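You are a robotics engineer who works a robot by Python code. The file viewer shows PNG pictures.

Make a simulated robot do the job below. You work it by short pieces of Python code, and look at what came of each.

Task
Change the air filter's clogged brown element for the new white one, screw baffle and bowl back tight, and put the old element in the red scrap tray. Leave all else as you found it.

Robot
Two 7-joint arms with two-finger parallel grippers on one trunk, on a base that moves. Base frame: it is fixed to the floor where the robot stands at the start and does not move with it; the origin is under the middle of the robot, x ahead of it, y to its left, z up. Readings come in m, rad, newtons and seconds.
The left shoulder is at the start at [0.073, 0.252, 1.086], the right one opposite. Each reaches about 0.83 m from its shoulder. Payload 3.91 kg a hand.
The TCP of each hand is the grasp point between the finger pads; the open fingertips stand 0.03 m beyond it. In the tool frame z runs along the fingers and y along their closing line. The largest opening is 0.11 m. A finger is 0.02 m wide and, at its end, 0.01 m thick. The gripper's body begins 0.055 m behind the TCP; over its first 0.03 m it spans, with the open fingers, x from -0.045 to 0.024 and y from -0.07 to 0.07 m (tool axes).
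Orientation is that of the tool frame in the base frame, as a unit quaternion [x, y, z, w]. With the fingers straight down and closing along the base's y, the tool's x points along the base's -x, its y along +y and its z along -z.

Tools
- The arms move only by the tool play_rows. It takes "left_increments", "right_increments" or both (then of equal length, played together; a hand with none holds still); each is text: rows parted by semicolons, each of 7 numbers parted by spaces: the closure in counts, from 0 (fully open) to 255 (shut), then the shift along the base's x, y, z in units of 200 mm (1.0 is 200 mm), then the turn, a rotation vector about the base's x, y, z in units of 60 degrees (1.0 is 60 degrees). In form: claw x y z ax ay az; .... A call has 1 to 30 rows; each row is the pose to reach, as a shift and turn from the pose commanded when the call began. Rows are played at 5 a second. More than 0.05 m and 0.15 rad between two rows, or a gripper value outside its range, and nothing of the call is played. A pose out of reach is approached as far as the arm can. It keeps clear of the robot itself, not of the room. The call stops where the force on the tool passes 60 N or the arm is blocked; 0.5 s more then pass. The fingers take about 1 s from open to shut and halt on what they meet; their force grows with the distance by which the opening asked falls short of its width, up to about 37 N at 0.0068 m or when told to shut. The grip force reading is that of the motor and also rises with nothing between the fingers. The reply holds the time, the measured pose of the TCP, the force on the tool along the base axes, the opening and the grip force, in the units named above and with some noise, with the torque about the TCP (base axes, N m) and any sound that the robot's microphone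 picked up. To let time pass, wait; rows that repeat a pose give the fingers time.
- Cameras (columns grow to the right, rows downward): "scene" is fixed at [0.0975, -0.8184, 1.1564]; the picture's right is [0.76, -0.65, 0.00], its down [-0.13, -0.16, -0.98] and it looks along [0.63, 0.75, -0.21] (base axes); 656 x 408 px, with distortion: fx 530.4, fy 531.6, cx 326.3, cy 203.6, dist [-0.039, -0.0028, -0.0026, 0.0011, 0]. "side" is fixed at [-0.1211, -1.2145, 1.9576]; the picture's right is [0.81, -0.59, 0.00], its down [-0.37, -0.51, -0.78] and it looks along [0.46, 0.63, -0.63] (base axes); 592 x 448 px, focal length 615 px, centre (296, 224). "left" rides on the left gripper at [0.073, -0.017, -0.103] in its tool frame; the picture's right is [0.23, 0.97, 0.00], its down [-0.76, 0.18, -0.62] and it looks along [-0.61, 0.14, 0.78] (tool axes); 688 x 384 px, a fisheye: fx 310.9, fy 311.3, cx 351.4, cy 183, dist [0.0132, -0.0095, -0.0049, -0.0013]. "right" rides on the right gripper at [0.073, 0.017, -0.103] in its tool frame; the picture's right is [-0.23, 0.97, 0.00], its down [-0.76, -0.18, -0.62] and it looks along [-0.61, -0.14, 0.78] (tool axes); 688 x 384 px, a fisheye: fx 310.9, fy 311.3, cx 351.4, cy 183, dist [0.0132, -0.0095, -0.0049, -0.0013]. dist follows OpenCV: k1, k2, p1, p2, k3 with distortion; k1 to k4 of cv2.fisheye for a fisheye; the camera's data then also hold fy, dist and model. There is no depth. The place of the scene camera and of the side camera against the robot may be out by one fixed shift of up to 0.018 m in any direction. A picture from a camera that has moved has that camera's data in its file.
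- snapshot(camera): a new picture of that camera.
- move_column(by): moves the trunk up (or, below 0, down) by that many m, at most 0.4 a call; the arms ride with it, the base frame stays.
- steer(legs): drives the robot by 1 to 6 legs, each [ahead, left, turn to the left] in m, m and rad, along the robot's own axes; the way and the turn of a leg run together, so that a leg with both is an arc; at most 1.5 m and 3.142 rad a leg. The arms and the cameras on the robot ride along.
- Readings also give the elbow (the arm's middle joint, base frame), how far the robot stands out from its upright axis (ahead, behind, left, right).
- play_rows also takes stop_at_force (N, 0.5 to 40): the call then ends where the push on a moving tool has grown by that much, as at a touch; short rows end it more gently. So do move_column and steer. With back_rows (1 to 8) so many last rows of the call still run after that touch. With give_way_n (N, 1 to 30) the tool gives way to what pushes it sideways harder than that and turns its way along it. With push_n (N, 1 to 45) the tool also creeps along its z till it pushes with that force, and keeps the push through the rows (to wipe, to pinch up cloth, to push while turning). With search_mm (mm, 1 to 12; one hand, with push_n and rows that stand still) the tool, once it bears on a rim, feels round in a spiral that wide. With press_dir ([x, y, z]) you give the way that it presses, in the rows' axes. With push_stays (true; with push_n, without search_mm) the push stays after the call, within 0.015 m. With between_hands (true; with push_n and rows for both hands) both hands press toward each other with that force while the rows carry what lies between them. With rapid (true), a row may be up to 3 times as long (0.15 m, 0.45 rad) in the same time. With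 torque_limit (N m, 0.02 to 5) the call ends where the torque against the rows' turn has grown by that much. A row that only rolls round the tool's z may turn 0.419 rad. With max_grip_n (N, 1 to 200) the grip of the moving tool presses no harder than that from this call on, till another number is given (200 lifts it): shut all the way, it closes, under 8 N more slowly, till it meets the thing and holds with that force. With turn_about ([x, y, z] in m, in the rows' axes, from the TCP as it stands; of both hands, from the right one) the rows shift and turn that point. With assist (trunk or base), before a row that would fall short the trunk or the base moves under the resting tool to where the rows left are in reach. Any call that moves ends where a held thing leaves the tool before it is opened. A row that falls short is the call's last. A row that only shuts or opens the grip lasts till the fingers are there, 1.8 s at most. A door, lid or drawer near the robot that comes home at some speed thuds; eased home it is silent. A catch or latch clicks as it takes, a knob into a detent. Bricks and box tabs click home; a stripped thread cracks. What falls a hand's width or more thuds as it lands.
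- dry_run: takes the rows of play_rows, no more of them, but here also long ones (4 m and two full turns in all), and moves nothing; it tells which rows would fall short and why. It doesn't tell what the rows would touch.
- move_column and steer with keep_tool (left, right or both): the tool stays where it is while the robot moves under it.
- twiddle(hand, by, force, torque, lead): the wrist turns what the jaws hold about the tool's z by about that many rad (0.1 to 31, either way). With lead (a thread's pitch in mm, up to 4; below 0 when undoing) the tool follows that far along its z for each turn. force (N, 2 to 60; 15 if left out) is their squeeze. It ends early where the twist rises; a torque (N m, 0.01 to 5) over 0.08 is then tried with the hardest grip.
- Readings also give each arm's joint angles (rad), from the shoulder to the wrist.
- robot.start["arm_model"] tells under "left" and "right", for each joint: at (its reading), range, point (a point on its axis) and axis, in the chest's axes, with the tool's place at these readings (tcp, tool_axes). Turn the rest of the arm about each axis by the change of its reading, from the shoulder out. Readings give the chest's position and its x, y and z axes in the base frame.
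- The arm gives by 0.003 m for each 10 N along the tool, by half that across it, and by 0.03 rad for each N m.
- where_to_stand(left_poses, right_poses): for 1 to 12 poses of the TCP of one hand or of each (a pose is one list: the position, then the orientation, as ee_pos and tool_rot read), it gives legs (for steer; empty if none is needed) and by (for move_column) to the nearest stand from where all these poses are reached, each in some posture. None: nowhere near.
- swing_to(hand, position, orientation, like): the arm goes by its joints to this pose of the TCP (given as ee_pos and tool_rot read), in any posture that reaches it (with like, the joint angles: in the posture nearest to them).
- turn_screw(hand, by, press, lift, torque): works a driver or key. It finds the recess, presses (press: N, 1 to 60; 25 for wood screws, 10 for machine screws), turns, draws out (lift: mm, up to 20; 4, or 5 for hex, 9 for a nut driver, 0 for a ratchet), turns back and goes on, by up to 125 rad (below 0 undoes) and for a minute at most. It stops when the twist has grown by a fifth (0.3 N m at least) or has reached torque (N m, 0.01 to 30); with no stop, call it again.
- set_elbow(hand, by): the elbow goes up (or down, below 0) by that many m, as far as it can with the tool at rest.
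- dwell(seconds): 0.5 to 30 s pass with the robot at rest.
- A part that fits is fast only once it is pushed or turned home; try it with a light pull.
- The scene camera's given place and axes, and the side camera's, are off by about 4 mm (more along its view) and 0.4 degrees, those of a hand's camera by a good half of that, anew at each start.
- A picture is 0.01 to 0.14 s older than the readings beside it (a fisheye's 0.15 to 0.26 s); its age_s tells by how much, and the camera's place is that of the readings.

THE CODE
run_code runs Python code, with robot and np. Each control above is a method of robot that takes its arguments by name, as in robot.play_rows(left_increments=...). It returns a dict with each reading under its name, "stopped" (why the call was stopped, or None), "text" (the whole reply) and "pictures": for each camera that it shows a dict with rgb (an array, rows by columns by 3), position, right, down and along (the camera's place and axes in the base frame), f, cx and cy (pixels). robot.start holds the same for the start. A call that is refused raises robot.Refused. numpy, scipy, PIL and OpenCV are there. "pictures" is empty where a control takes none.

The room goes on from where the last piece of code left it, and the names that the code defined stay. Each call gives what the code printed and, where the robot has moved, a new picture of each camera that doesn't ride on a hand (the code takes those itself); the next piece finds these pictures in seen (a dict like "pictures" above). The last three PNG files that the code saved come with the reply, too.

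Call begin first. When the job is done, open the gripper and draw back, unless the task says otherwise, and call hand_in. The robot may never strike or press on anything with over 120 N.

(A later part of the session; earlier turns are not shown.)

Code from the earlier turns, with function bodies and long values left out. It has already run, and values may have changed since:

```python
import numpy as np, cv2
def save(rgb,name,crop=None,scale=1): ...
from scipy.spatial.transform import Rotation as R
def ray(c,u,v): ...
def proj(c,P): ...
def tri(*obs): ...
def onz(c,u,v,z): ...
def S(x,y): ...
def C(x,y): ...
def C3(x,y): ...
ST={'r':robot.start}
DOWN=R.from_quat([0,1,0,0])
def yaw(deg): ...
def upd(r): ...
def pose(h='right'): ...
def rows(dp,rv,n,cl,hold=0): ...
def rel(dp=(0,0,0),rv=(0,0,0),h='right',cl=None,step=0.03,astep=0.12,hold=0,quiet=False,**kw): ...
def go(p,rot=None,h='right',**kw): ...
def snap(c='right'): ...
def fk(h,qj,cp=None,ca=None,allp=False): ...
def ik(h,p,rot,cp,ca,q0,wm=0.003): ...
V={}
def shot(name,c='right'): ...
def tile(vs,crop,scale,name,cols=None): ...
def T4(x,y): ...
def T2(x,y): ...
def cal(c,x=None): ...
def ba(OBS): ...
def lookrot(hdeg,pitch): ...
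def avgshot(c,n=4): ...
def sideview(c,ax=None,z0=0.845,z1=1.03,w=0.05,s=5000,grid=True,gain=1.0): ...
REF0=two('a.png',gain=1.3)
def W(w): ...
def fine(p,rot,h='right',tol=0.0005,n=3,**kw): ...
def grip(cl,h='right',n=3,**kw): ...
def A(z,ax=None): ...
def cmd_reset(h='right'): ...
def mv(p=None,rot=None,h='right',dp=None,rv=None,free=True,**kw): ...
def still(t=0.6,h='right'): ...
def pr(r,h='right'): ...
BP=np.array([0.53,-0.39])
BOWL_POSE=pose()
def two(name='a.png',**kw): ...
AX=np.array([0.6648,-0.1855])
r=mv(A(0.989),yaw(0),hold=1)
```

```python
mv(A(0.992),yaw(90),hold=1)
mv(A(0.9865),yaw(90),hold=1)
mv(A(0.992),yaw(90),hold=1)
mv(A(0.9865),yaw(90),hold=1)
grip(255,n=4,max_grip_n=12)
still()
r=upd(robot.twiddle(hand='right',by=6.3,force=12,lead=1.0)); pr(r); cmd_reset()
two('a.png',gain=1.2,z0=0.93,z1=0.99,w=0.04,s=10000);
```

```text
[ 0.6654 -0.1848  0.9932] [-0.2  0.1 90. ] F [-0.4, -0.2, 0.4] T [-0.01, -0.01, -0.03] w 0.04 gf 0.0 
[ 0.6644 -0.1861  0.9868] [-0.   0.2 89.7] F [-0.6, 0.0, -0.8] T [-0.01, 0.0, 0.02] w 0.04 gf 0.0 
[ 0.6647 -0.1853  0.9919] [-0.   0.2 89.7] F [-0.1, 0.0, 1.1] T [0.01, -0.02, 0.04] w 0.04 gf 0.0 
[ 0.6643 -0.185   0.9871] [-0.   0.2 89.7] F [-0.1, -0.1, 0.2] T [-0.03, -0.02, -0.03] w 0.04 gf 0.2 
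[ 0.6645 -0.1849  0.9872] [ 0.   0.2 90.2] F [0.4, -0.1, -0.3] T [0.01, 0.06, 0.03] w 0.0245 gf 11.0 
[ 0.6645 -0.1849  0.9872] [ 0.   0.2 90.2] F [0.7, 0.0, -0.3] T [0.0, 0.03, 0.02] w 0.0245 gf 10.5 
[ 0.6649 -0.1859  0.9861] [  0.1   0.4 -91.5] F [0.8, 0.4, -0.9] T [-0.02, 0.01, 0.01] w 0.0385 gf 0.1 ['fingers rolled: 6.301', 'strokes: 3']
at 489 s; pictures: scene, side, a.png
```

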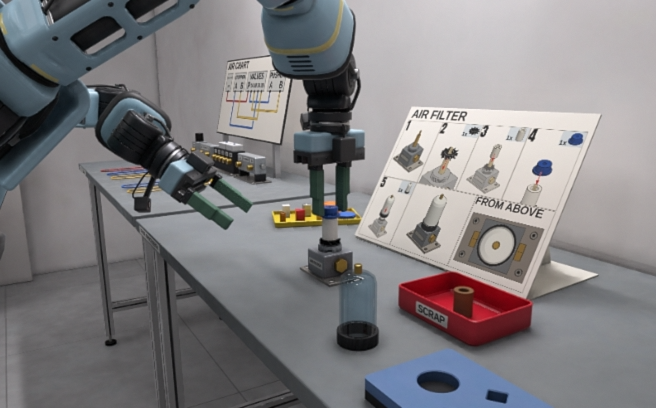

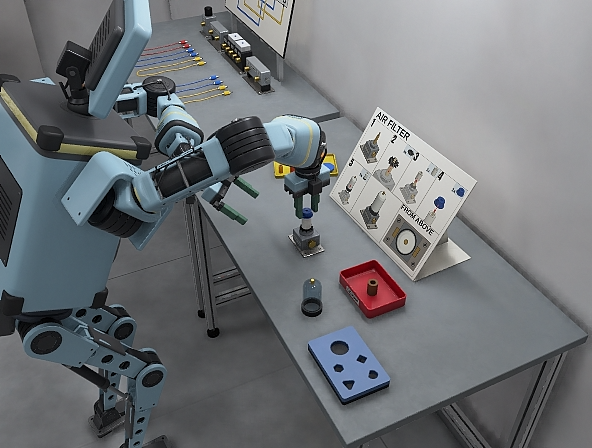

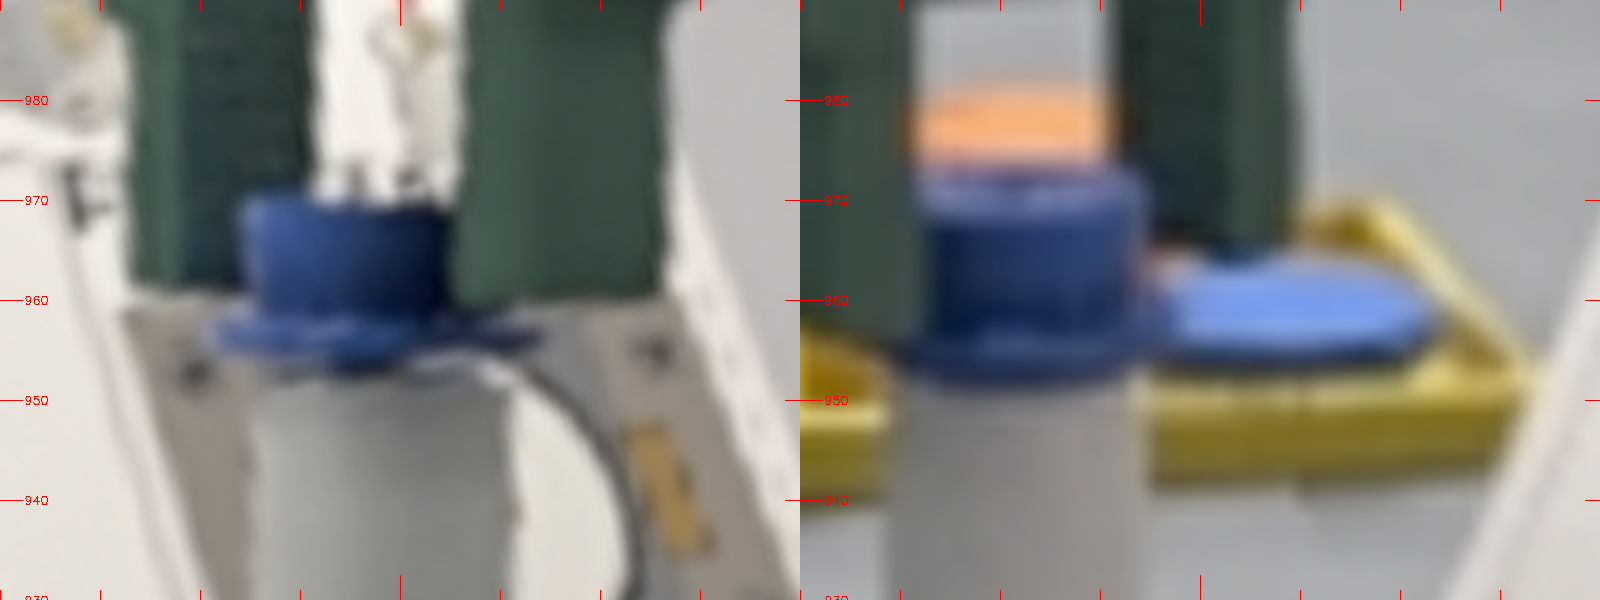

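```python
r=upd(robot.twiddle(hand='right',by=28,force=12,lead=0.8)); pr(r); cmd_reset()
two('a.png',gain=1.2,z0=0.93,z1=0.99,w=0.04,s=10000);
```

```text
[ 0.6639 -0.1853  0.9835] [1.000e-01 5.000e-01 1.218e+02] F [-0.3, -0.6, -0.9] T [-0.01, 0.05, -0.01] w 0.0387 gf 0.1 ['fingers rolled: 17.209', 'strokes: 10', 'stopped: it turns too hard, or the strokes slip, at about 0.32 N m']
at 576 s; pictures: scene, side, a.png
```

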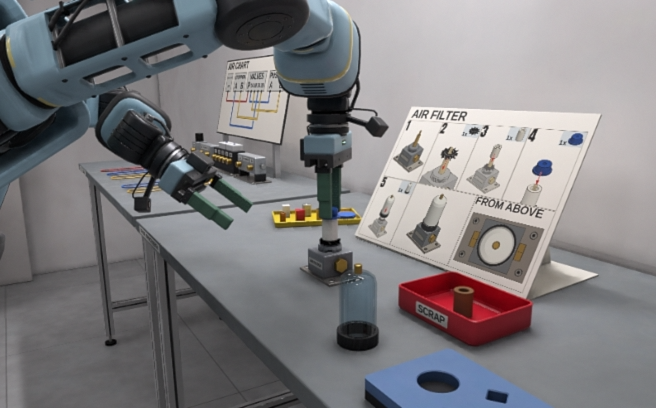

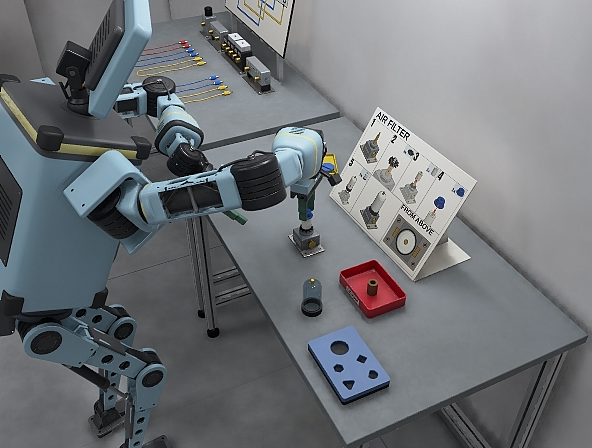

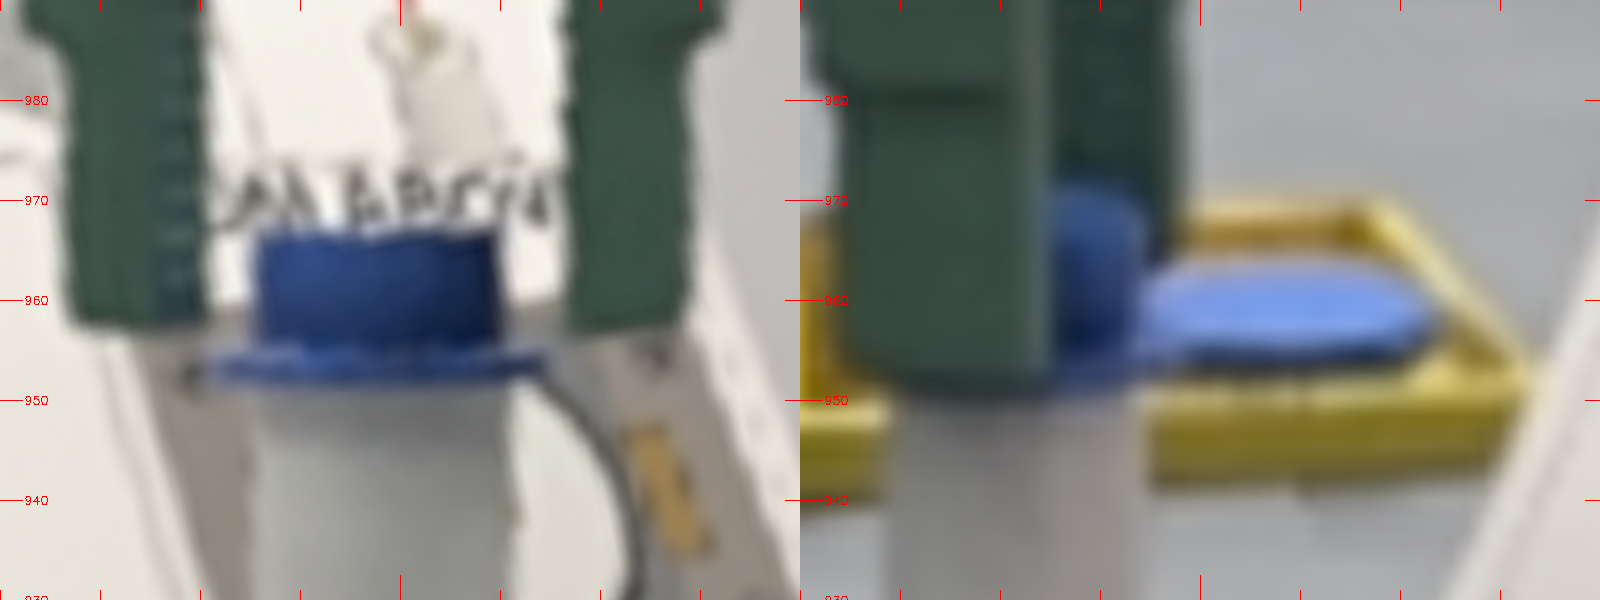

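```python
grip(255,n=4,max_grip_n=200)
still()
def tz(n=3):
    return np.mean([upd(robot.dwell(seconds=0.5))['right_ft_torque'][2] for _ in range(n)])
t0=tz(); print('t0',t0)
for i in range(14):
    r=mv(rv=[0,0,-0.012],free=False,hold=1,quiet=True)
    t=tz(2); pr(ST['r']); print('   tz',round(t,3), r['text'].count('crack'))
    if t>0.22: break
```

```text
[ 0.6639 -0.1853  0.9835] [1.000e-01 5.000e-01 1.218e+02] F [0.5, -1.2, -0.6] T [-0.04, 0.04, -0.06] w 0.0251 gf 37.0 
[ 0.6639 -0.1853  0.9835] [1.000e-01 5.000e-01 1.218e+02] F [-0.4, 0.3, 0.5] T [0.0, 0.0, -0.01] w 0.0251 gf 36.7 
t0 0.0
[ 0.6639 -0.1853  0.9835] [1.000e-01 3.000e-01 1.214e+02] F [1.1, 0.1, -0.1] T [0.0, 0.01, 0.08] w 0.0251 gf 37.3 
   tz 0.075 0
[ 0.6639 -0.1853  0.9835] [  0.2   0.4 120.9] F [-0.2, -0.3, 0.0] T [0.02, -0.02, 0.04] w 0.0251 gf 36.6 
   tz 0.06 0
[ 0.6639 -0.1853  0.9835] [  0.    0.4 120. ] F [-0.2, -0.3, -0.1] T [0.03, 0.01, 0.07] w 0.0251 gf 37.6 
   tz 0.08 0
[ 0.6639 -0.1853  0.9835] [1.000e-01 3.000e-01 1.196e+02] F [0.3, -1.3, -0.7] T [0.05, 0.0, 0.07] w 0.0251 gf 37.4 
   tz 0.075 0
[ 0.6639 -0.1853  0.9835] [  0.2   0.3 118.7] F [0.5, 0.0, 0.0] T [0.0, -0.02, 0.05] w 0.0251 gf 36.8 
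   tz 0.095 0
[ 0.6639 -0.1853  0.9835] [  0.2   0.4 118.1] F [0.3, -0.3, -0.5] T [-0.01, -0.03, 0.1] w 0.0251 gf 36.7 
   tz 0.09 0
[ 0.6639 -0.1853  0.9835] [1.000e-01 5.000e-01 1.173e+02] F [0.4, -0.3, 1.1] T [-0.02, 0.03, 0.06] w 0.0251 gf 37.4 
   tz 0.08 0
[ 0.6639 -0.1853  0.9835] [  0.2   0.4 116.9] F [-0.4, -0.4, -0.3] T [0.0, -0.02, 0.03] w 0.0251 gf 36.9 
   tz 0.075 0
[ 0.6639 -0.1853  0.9835] [  0.2   0.4 116. ] F [0.3, -0.1, -0.2] T [-0.03, 0.0, 0.06] w 0.0251 gf 37.1 
   tz 0.09 0
[ 0.6639 -0.1853  0.9835] [  0.    0.4 115.4] F [-0.2, -0.2, -0.6] T [0.04, 0.01, 0.07] w 0.0251 gf 37.3 
   tz 0.08 0
[ 0.6639 -0.1853  0.9835] [  0.2   0.4 114.3] F [0.5, -0.7, -0.9] T [-0.01, -0.03, 0.05] w 0.0251 gf 37.2 
   tz 0.065 0
[ 0.6639 -0.1853  0.9835] [  0.    0.4 114. ] F [-0.5, 0.1, 0.6] T [0.01, 0.0, 0.06] w 0.0251 gf 37.1 
   tz 0.065 0
[ 0.6639 -0.1853  0.9835] [1.000e-01 5.000e-01 1.131e+02] F [-0.5, 0.0, 0.3] T [-0.02, 0.01, 0.06] w 0.0251 gf 36.9 
   tz 0.075 0
[ 0.6639 -0.1853  0.9835] [1.000e-01 5.000e-01 1.127e+02] F [0.3, 0.1, 0.3] T [0.0, -0.01, 0.04] w 0.0251 gf 36.5 
   tz 0.06 0
at 601 s; pictures: scene, side
```

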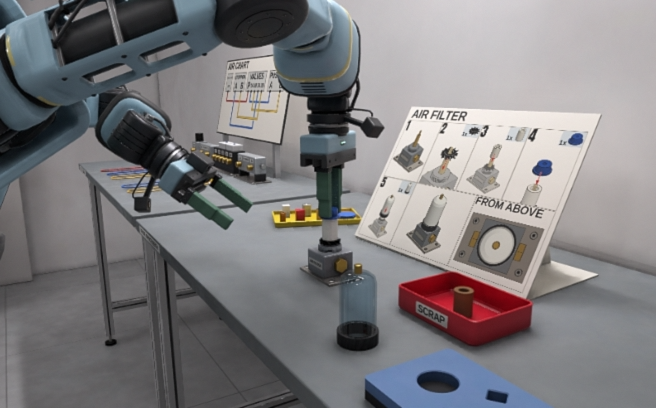

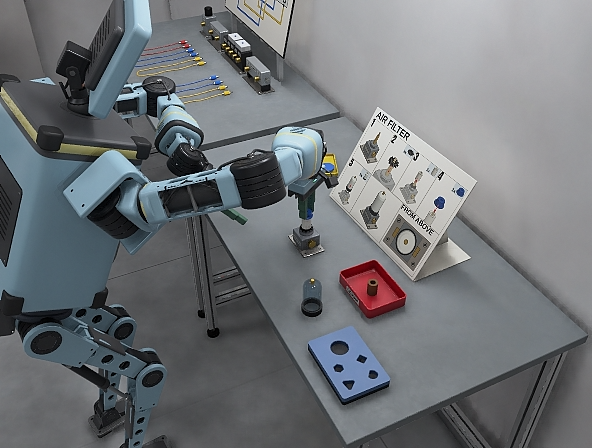

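```python
g0=avgshot('right',3)
for i in range(12):
    r=mv(rv=[0,0,-0.05],free=False,hold=0,quiet=True)
    t1=r['right_ft_torque'][2]
    t=tz(2); pr(ST['r']); print('   tz',t1,round(t,3), [l for l in r['text'].split('\n') if 'ound' in l or 'crack' in l])
    if t>0.2 or t1>0.3: break
g1=avgshot('right',3)
tile([g0,g1],(310,80,400,175),7,'a.png')
```

```text
[ 0.6639 -0.1853  0.9835] [  0.2   0.3 110. ] F [-0.5, -0.4, 0.9] T [0.01, 0.04, 0.05] w 0.0251 gf 36.8 
   tz 0.3 0.07 []
[ 0.6639 -0.1853  0.9835] [  0.2   0.5 107. ] F [1.0, 0.5, 0.0] T [0.0, -0.01, 0.08] w 0.0251 gf 37.3 
   tz 0.31 0.12 []
at 603 s; pictures: scene, side, a.png
```

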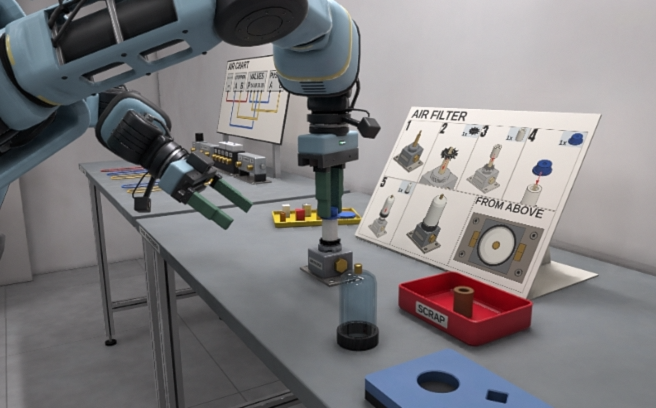

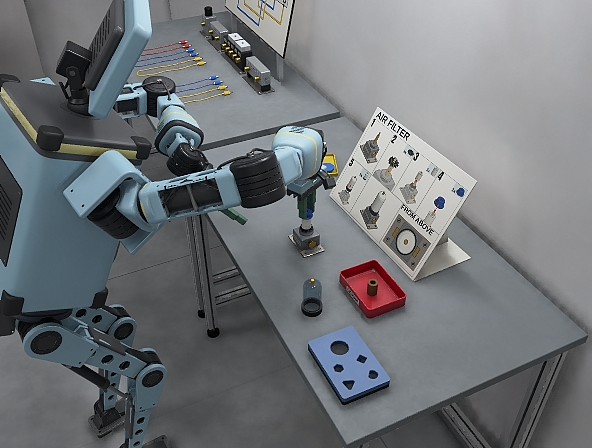

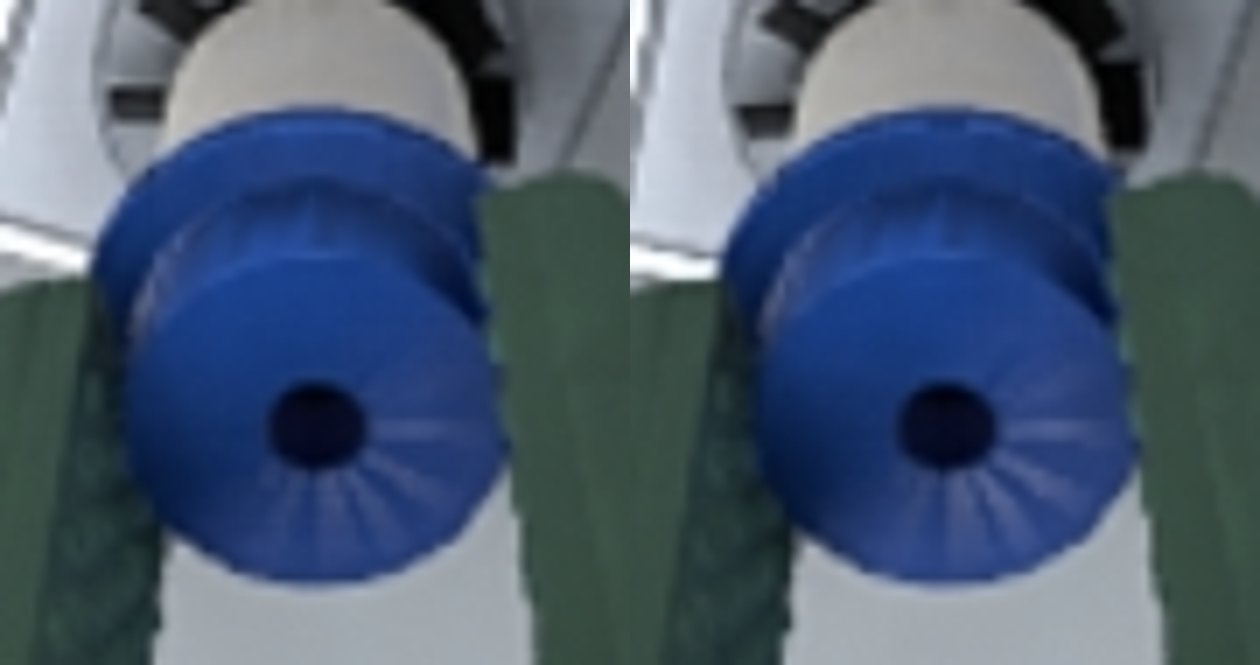

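```python
print([upd(robot.dwell(seconds=0.5))['right_ft_torque'][2] for _ in range(8)])
def step_log(a,n=4,**kw):
    r=mv(rv=[0,0,a],free=False,hold=0,quiet=True,**kw); t0=r['clock']
    y=lambda r:round(float((R.from_quat(r['right_tool_rot'])*DOWN.inv()).as_euler('xyz',degrees=True)[2]),1)
    o=[(r['right_ft_torque'][2],y(r))]; txt=r['text']
    for i in range(n):
        r=upd(robot.dwell(seconds=0.5)); o.append((r['right_ft_torque'][2],y(r))); txt+='\n'+r['text']
    ex=[l for l in txt.split('\n') if l.strip() and not any(l.startswith(k) for k in ('clock','left_','right_','trunk','robot x','stands','chest','right joints allow'))]
    print(t0,o,'Fz',r['right_contact_force'][2],'w',r['right_grip_width'],ex); return o
for i in range(4):
    o=step_log(-0.05)
    if o[0][0]>0.42 or o[-1][0]>0.25: break
```

```text
[0.05, 0.06, 0.07, 0.03, 0.07, 0.03, 0.07, 0.07]
607.9 [(0.32, 104.6), (0.11, 104.1), (0.07, 104.1), (0.08, 104.1), (0.06, 104.1)] Fz -0.7 w 0.0251 []
610.5 [(0.28, 101.6), (0.09, 101.1), (0.06, 101.1), (0.1, 101.1), (0.04, 101.1)] Fz 0.4 w 0.0246 []
613.1 [(0.26, 98.4), (0.09, 98.0), (0.06, 98.0), (0.06, 98.0), (0.06, 98.0)] Fz -0.6 w 0.0246 []
615.7 [(0.26, 95.9), (0.13, 95.5), (0.12, 95.4), (0.05, 95.4), (0.07, 95.4)] Fz 0.3 w 0.0245 []
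at 618 s; pictures: scene, side
```

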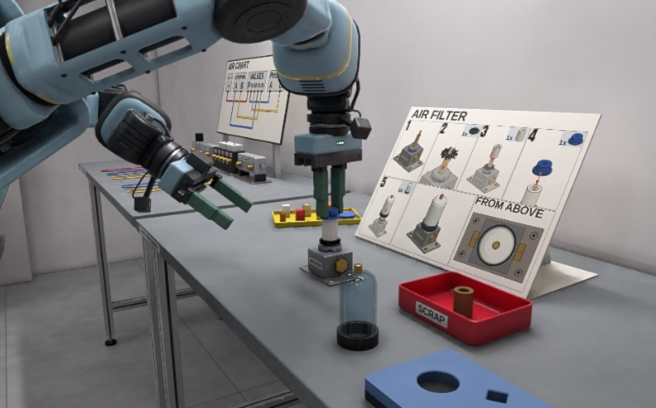

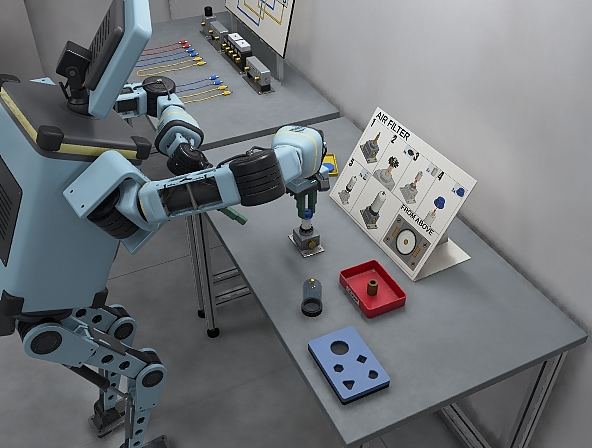

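```python
g2=avgshot('right',4)
def topview(c,z,w=0.022,s=12000,ax=None):
    ax=AX if ax is None else ax
    us=np.arange(-w,w,1/s);X,Y=np.meshgrid(us,us)
    Pn=np.stack([ax[0]-Y,ax[1]-X,np.full_like(X,z)],-1).reshape(-1,3)
    uv=proj(cal(c),Pn).reshape(len(us),len(us),2).astype(np.float32)
    return cv2.remap(np.ascontiguousarray(c['rgb']),uv[...,0],uv[...,1],cv2.INTER_CUBIC)
def enh(im):
    g=im[...,2].astype(np.float32)+im[...,1]+im[...,0]
    d=cv2.GaussianBlur(g,(0,0),2)-cv2.GaussianBlur(g,(0,0),14)
    return np.repeat(np.clip(128+d*6,0,255).astype(np.uint8)[...,None],3,2)
ims=[topview(g,0.9625) for g in (g0,g1,g2)]
save(np.vstack([np.hstack(ims),np.hstack([enh(i) for i in ims])]),'a.png')
tile([g0,g1,g2],(315,85,395,175),6,'b.png')
```

```text
at 618 s; pictures: a.png, b.png
```

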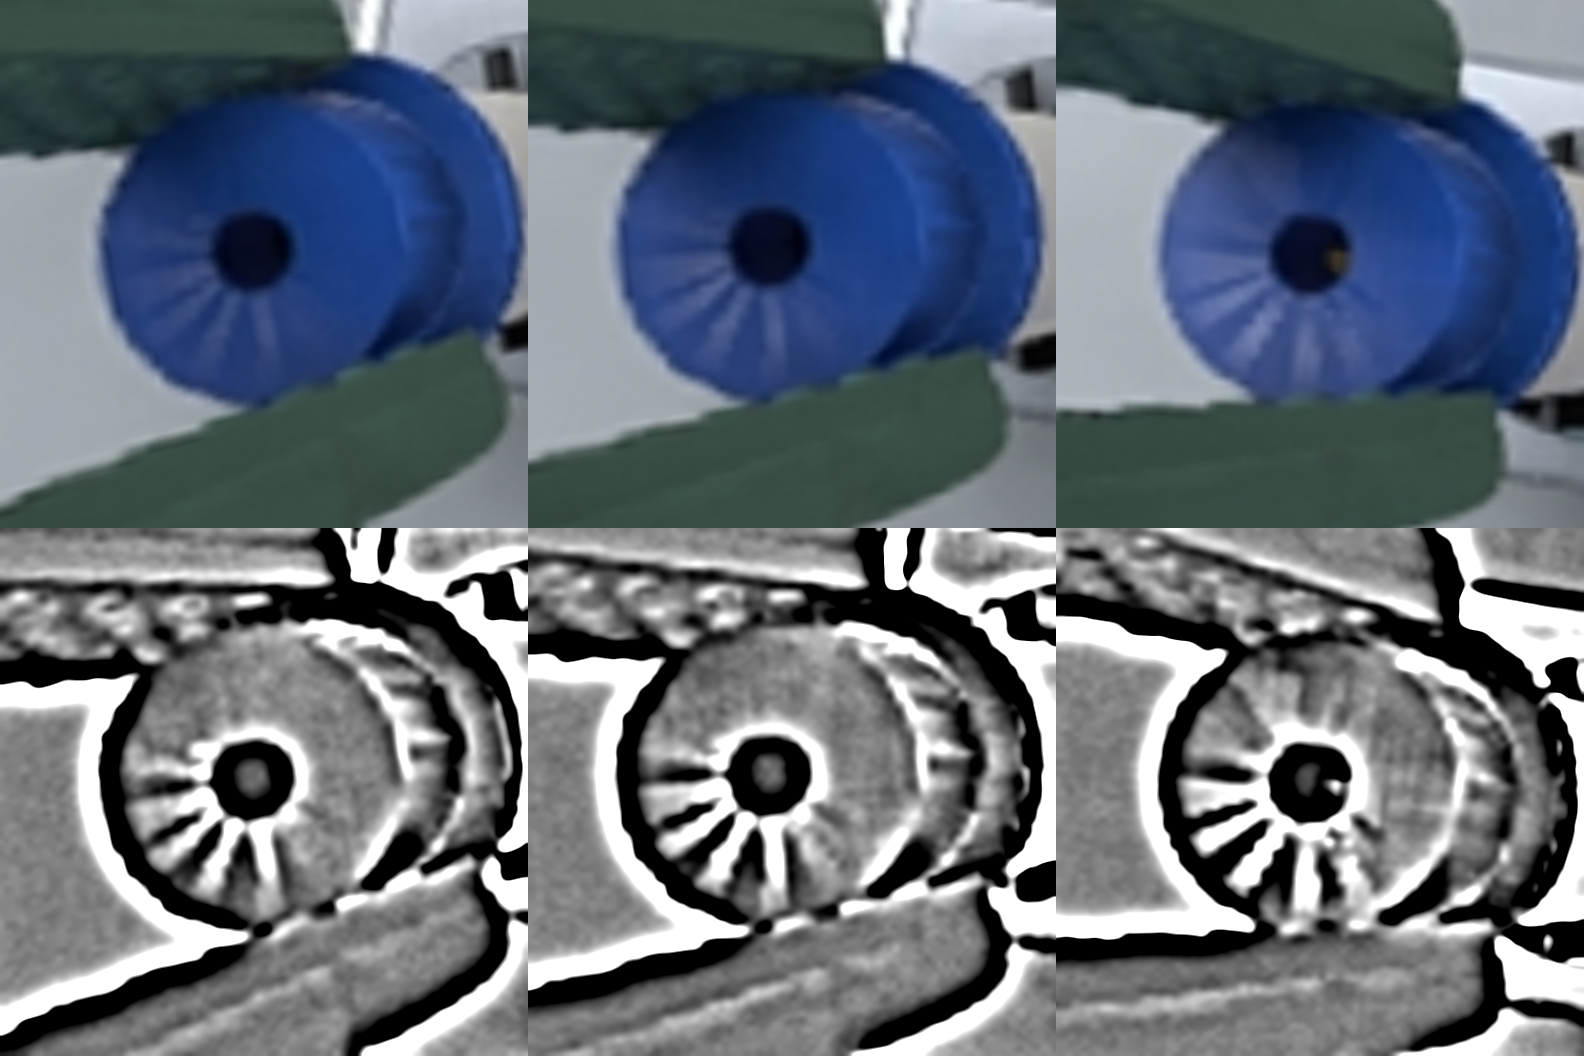

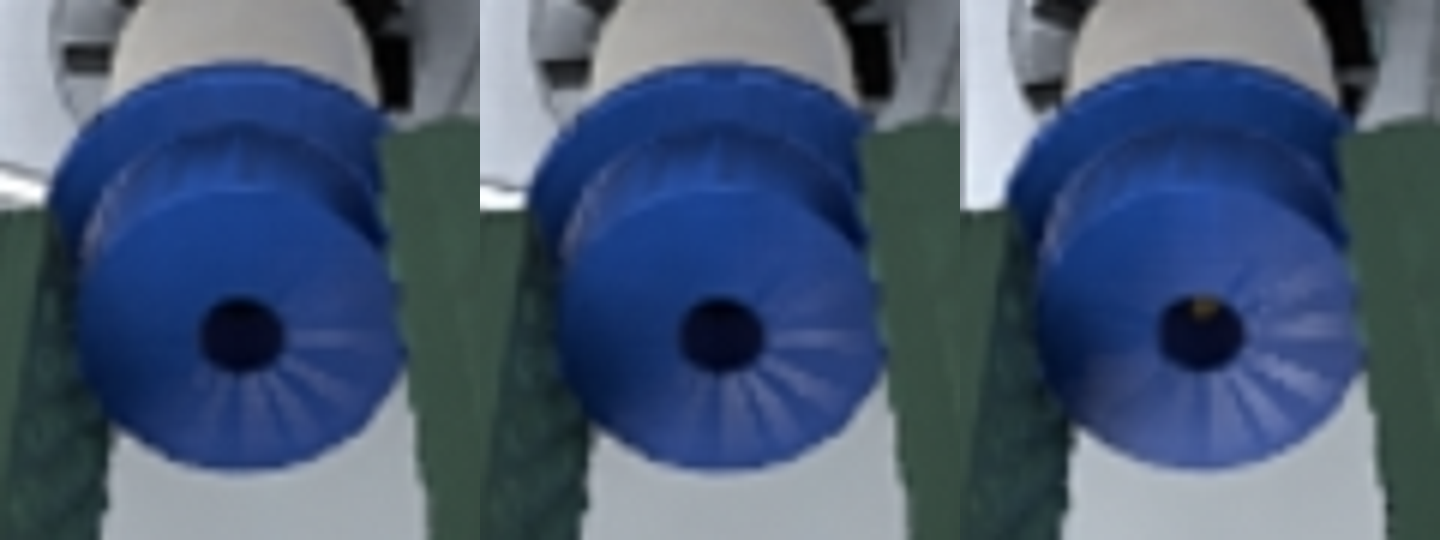

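```python
G=[g2]
for i in range(5):
    o=step_log(-0.06,n=2); G.append(avgshot('right',4))
    if o[0][0]>0.45 or o[-1][0]>0.25: break
ims=[enh(topview(g,0.9625,w=0.016,s=15000)) for g in G]
while len(ims)<6: ims.append(ims[0]*0)
save(np.vstack([np.hstack(ims[:3]),np.hstack(ims[3:])]),'a.png')
```

```text
618.2 [(0.25, 92.3), (0.07, 92.1), (0.08, 92.1)] Fz 0.3 w 0.0244 []
619.6 [(0.19, 88.9), (0.03, 88.5), (-0.01, 88.5)] Fz 0.3 w 0.0239 []
621.1 [(0.28, 85.2), (0.12, 85.1), (0.09, 84.7)] Fz 0.8 w 0.024 []
622.6 [(0.31, 82.0), (0.14, 81.6), (0.06, 81.5)] Fz 0.1 w 0.0239 []
624.1 [(0.36, 78.7), (0.16, 78.3), (0.08, 78.0)] Fz 0.2 w 0.0239 []
at 625 s; pictures: scene, side, a.png
```

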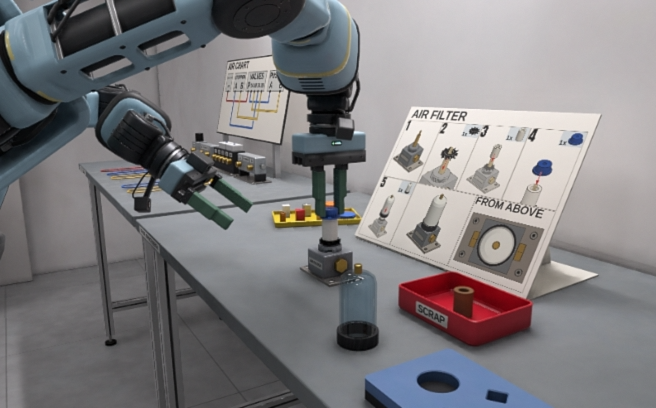

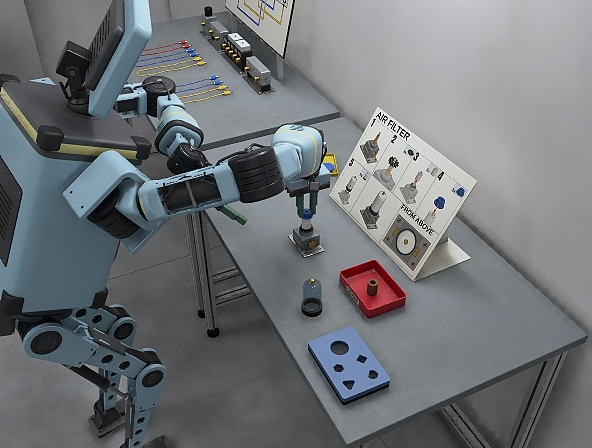

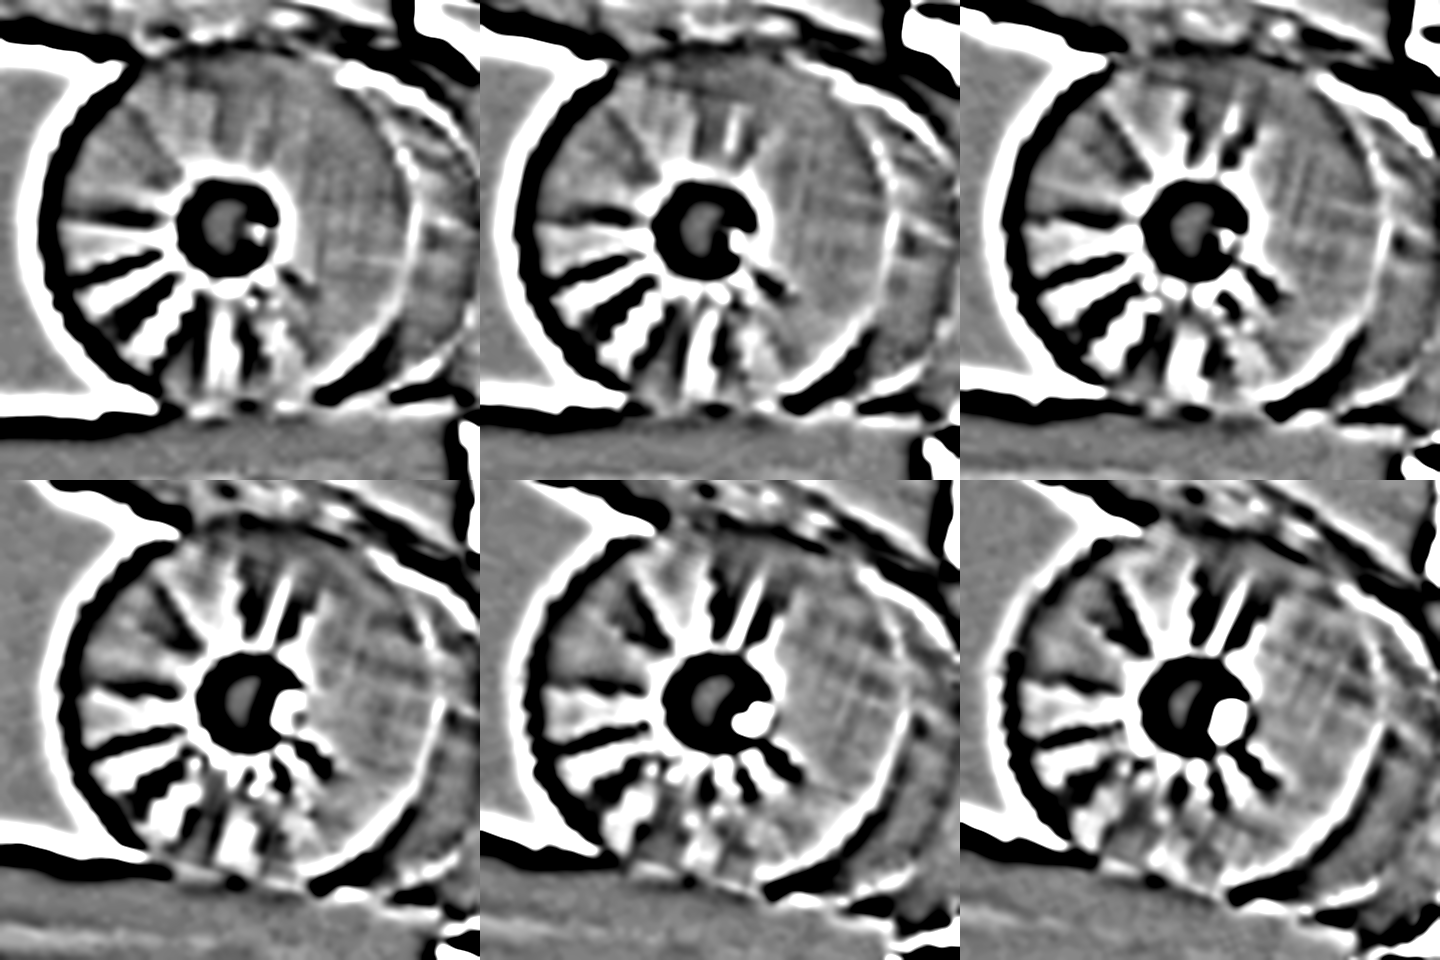

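```python
grip(W(0.04),n=3); still(1.0)
g3=avgshot('right',4)
still(3.0); g4=avgshot('right',4)
ims=[enh(topview(g,0.9625,w=0.016,s=15000)) for g in (G[-1],g3,g4)]
save(np.hstack(ims),'b.png')
cmd_reset()
mv(A(1.03),step=0.015)
mv(A(1.05,(AX+BP)/2),yaw(0),cl=W(0.062))
upd(robot.dwell(seconds=0.5))
l=avgshot('left',6)
l2=dict(REF0[0]); l2['rgb']=l['rgb']
kw=dict(gain=1.2,z0=0.89,z1=0.98,w=0.035,s=10000)
save(np.hstack([sideview(REF0[0],**kw),sideview(l2,**kw)]),'a.png')
```

```text
[ 0.664  -0.1848  0.9834] [-0.   0.3 78. ] F [-0.2, 0.1, 0.6] T [-0.02, 0.04, -0.02] w 0.0401 gf 0.0 
[ 0.664  -0.1848  0.9835] [-0.   0.3 78. ] F [1.2, -0.1, -0.1] T [0.0, -0.02, 0.02] w 0.0401 gf 0.1 
[ 0.664  -0.1848  0.9834] [-0.   0.3 78. ] F [0.0, 0.3, 0.3] T [0.03, 0.07, 0.04] w 0.0401 gf 0.2 
[ 0.6667 -0.1857  1.0286] [-0.   0.3 78. ] F [0.7, 0.4, 0.2] T [0.01, -0.03, 0.0] w 0.0401 gf 0.0 
[ 0.5968 -0.2881  1.0506] [-0.2 -0.1 -0.3] F [-0.4, -0.7, -0.4] T [0.03, 0.0, 0.01] w 0.0617 gf 0.0
at 635 s; pictures: scene, side, b.png, a.png
```

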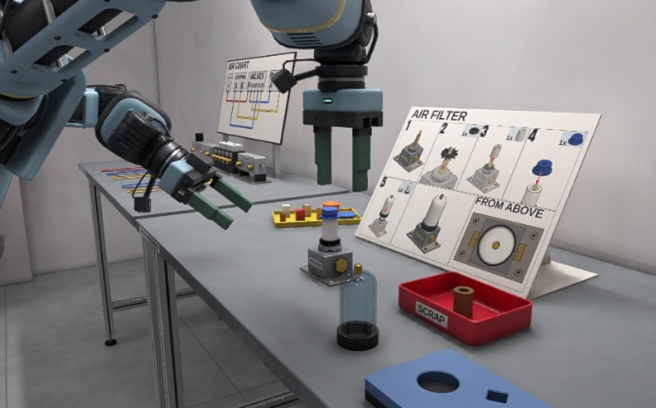

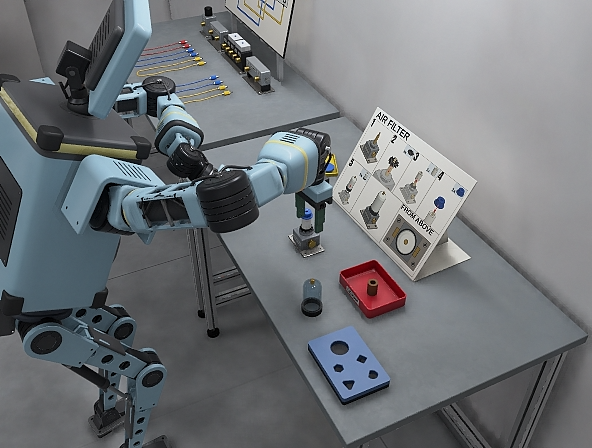

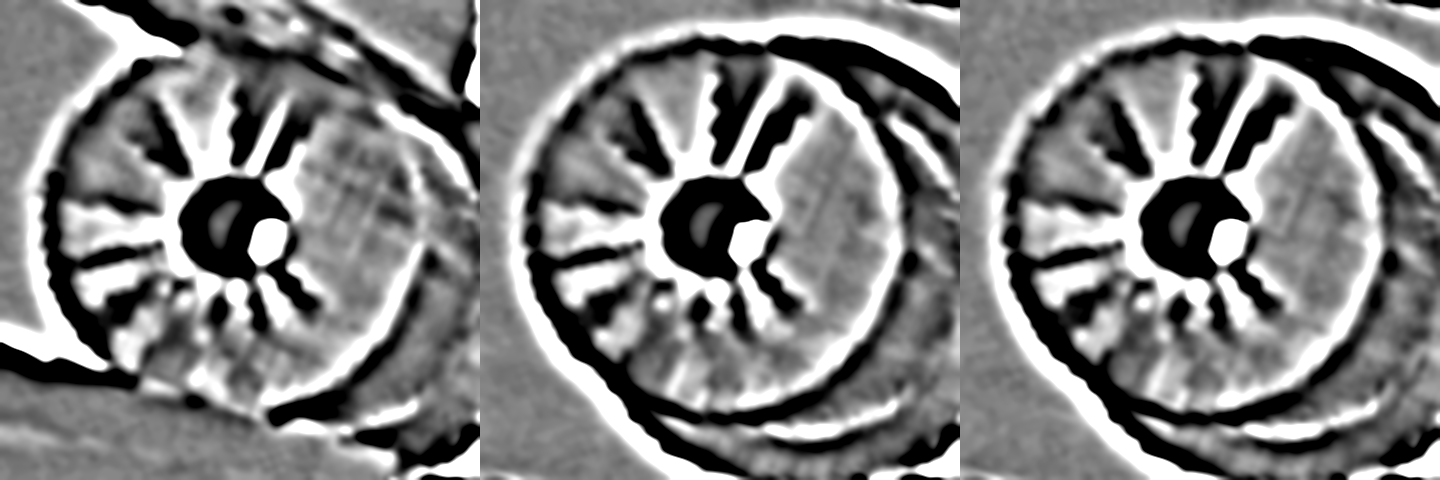

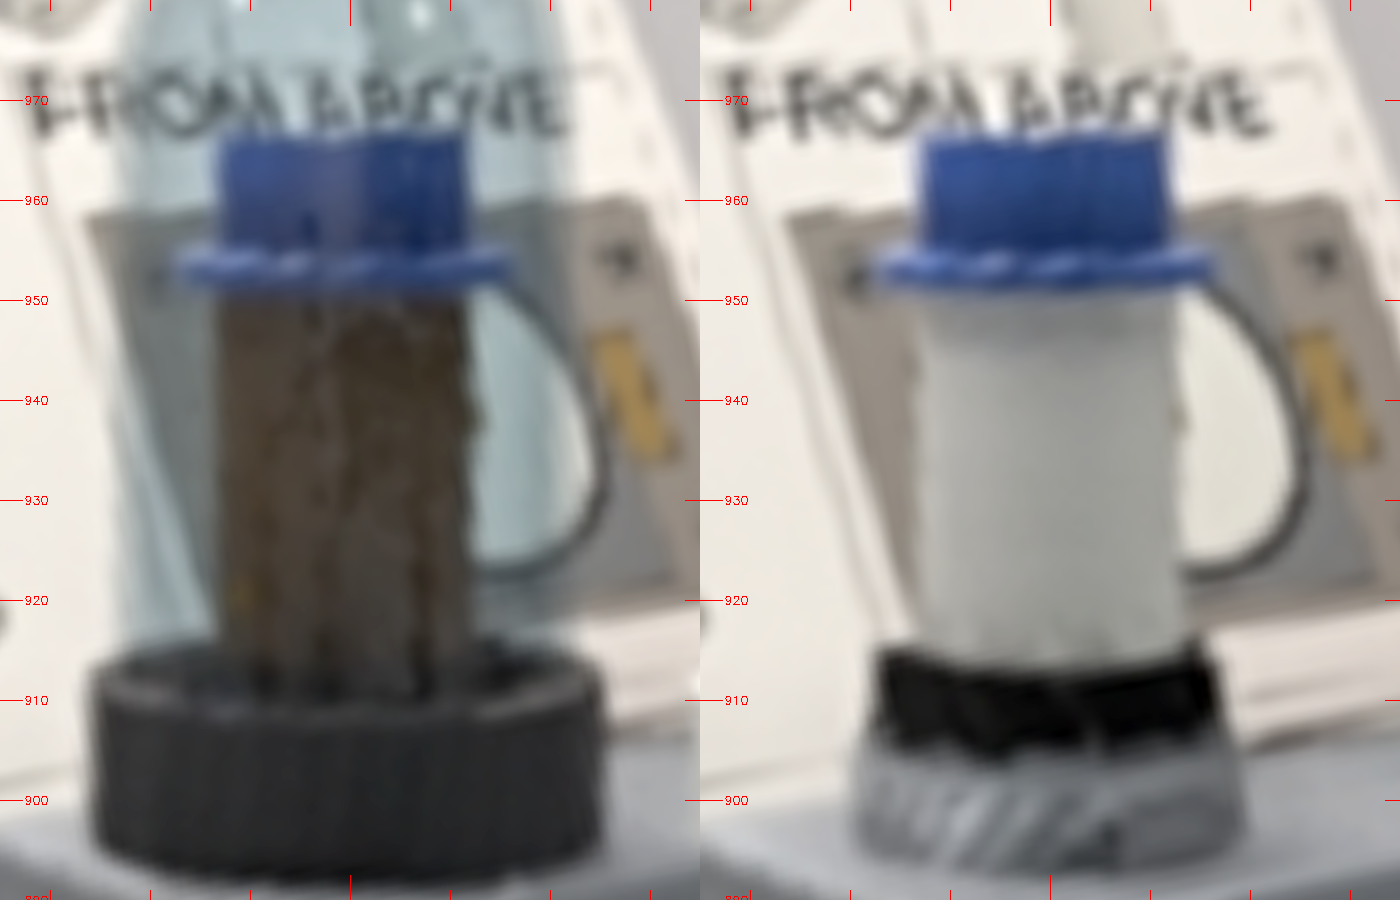

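```python
BP=BOWL_POSE[0][:2]+[-0.0003,-0.0004]
mv(A(1.03,BP),yaw(0),hold=1)
mv(A(1.0,BP),yaw(0),hold=1)
shot('h0')
print(onz(cal(V['h0']),0,0,0.95)*0)
mv(A(0.95,BP),yaw(0),step=0.01,hold=1,stop_at_force=5)
mv(A(0.925,BP),yaw(0),step=0.008,hold=1,stop_at_force=5)
mv(A(0.911,BP),yaw(0),step=0.005,hold=1,stop_at_force=5)
shot('h1')
tile([V['b1'],V['bowl_rel'],V['h1']],(280,45,430,240),3.5,'b.png')
```

```text
[ 0.5288 -0.3896  1.031 ] [ 0.  -0.1 -0.1] F [-1.2, 0.8, 0.7] T [-0.02, 0.01, 0.0] w 0.0617 gf 0.0 
[ 0.5308 -0.3898  0.9998] [-0.1 -0.1 -0.1] F [0.0, -0.1, 0.9] T [0.0, 0.0, -0.05] w 0.0617 gf 0.0 
[ 0. -0.  0.]
[ 0.5311 -0.3898  0.9498] [0.1 0.2 0.2] F [0.2, 0.6, -0.1] T [0.0, 0.01, -0.02] w 0.0617 gf 0.0 
[ 0.5304 -0.3895  0.9251] [0.1 0.2 0.2] F [0.4, 0.0, 0.4] T [0.0, 0.0, 0.01] w 0.0617 gf 0.1 
[ 0.5314 -0.3901  0.9107] [0.1 0.2 0.2] F [-0.1, 0.3, 0.3] T [0.02, 0.02, 0.0] w 0.0617 gf 0.1
at 644 s; pictures: scene, side, b.png
```

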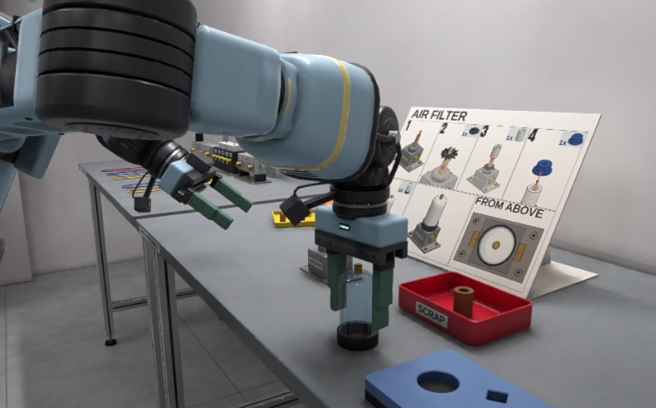

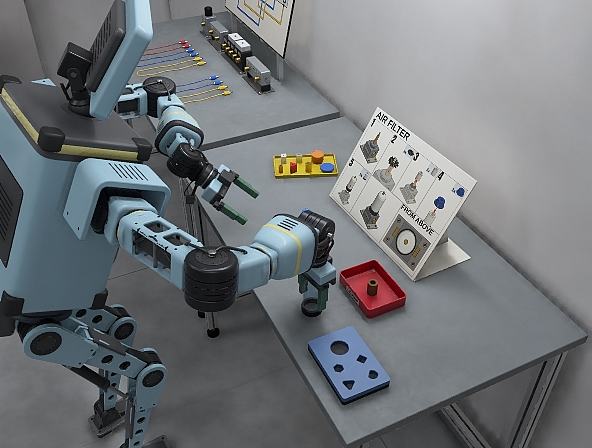

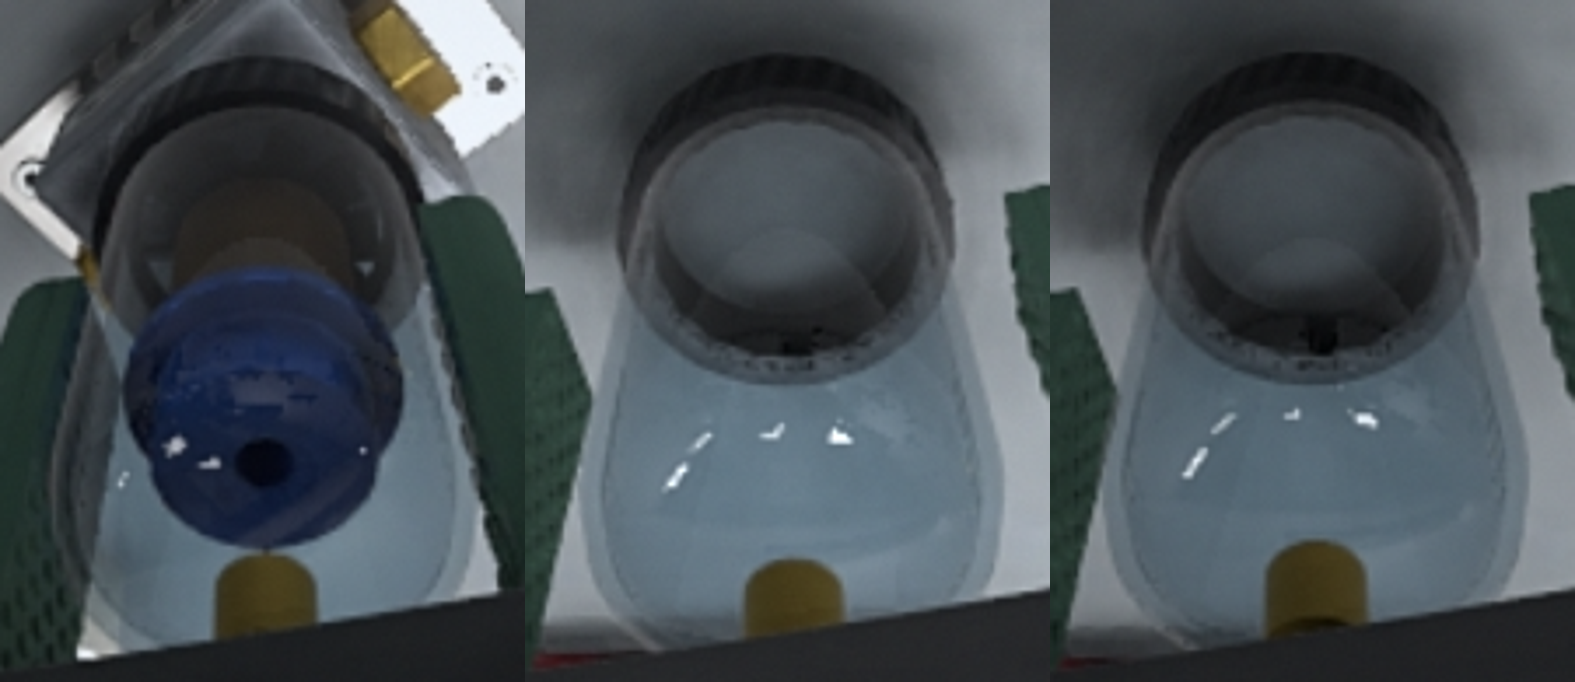

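```python
mv(dp=[-0.0009,0,0],hold=2,free=False)
grip(255,n=4,max_grip_n=20)
shot('h2')
mv(dp=[0,0,0.03],step=0.01)
mv(dp=[0,0,0.12],step=0.025)
mv(A(1.06),yaw(90),hold=1)
mv(A(1.06),yaw(132),hold=1)
mv(A(1.045),yaw(132),hold=1)
mv(A(1.032),yaw(132),hold=1)
def two(name='a.png',**kw):
    upd(robot.dwell(seconds=0.5))
    l=avgshot('left'); s_=avgshot('scene'); l2=dict(REF0[0]); l2['rgb']=l['rgb']
    save(np.hstack([sideview(l2,**kw),sideview(s_,**kw)]),name); return l2,s_
two('a.png',gain=1.3,z0=0.89,z1=1.01,w=0.05,s=7000);
tile([V['b1'],V['h2']],(280,45,430,240),3.5,'b.png')
```

```text
[ 0.5305 -0.3896  0.9106] [0.2 0.2 0.2] F [-0.9, -0.4, 0.3] T [-0.01, -0.01, 0.0] w 0.0617 gf 0.1 
[ 0.5306 -0.3894  0.9108] [0.2 0.2 0.2] F [0.5, -0.9, 0.1] T [-0.04, -0.01, -0.02] w 0.0449 gf 18.1 
[ 0.5304 -0.3898  0.9409] [0.2 0.2 0.2] F [-0.2, 0.3, -0.7] T [0.01, -0.01, -0.01] w 0.0449 gf 18.2 
[ 0.5299 -0.3907  1.0609] [0.2 0.2 0.2] F [0.4, -0.1, -0.4] T [0.01, 0.01, 0.0] w 0.0449 gf 18.3 
[ 0.6642 -0.1865  1.0607] [-0.1 -0.2 90.2] F [-0.6, -1.3, -0.9] T [0.03, -0.04, 0.0] w 0.0449 gf 17.9 
[ 0.6647 -0.1866  1.0601] [ 0.000e+00 -1.000e-01  1.319e+02] F [0.4, 0.3, -0.8] T [0.0, 0.02, 0.01] w 0.0449 gf 18.0 
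[ 0.6652 -0.1862  1.0456] [-1.000e-01 -2.000e-01  1.318e+02] F [-0.1, 0.2, -1.1] T [-0.04, 0.03, -0.01] w 0.0449 gf 17.1 
[ 0.6648 -0.1844  1.0309] [ 0.000e+00 -1.000e-01  1.318e+02] F [-0.6, 0.8, -0.3] T [0.03, -0.01, -0.03] w 0.0449 gf 17.7
at 656 s; pictures: scene, side, a.png, b.png
```

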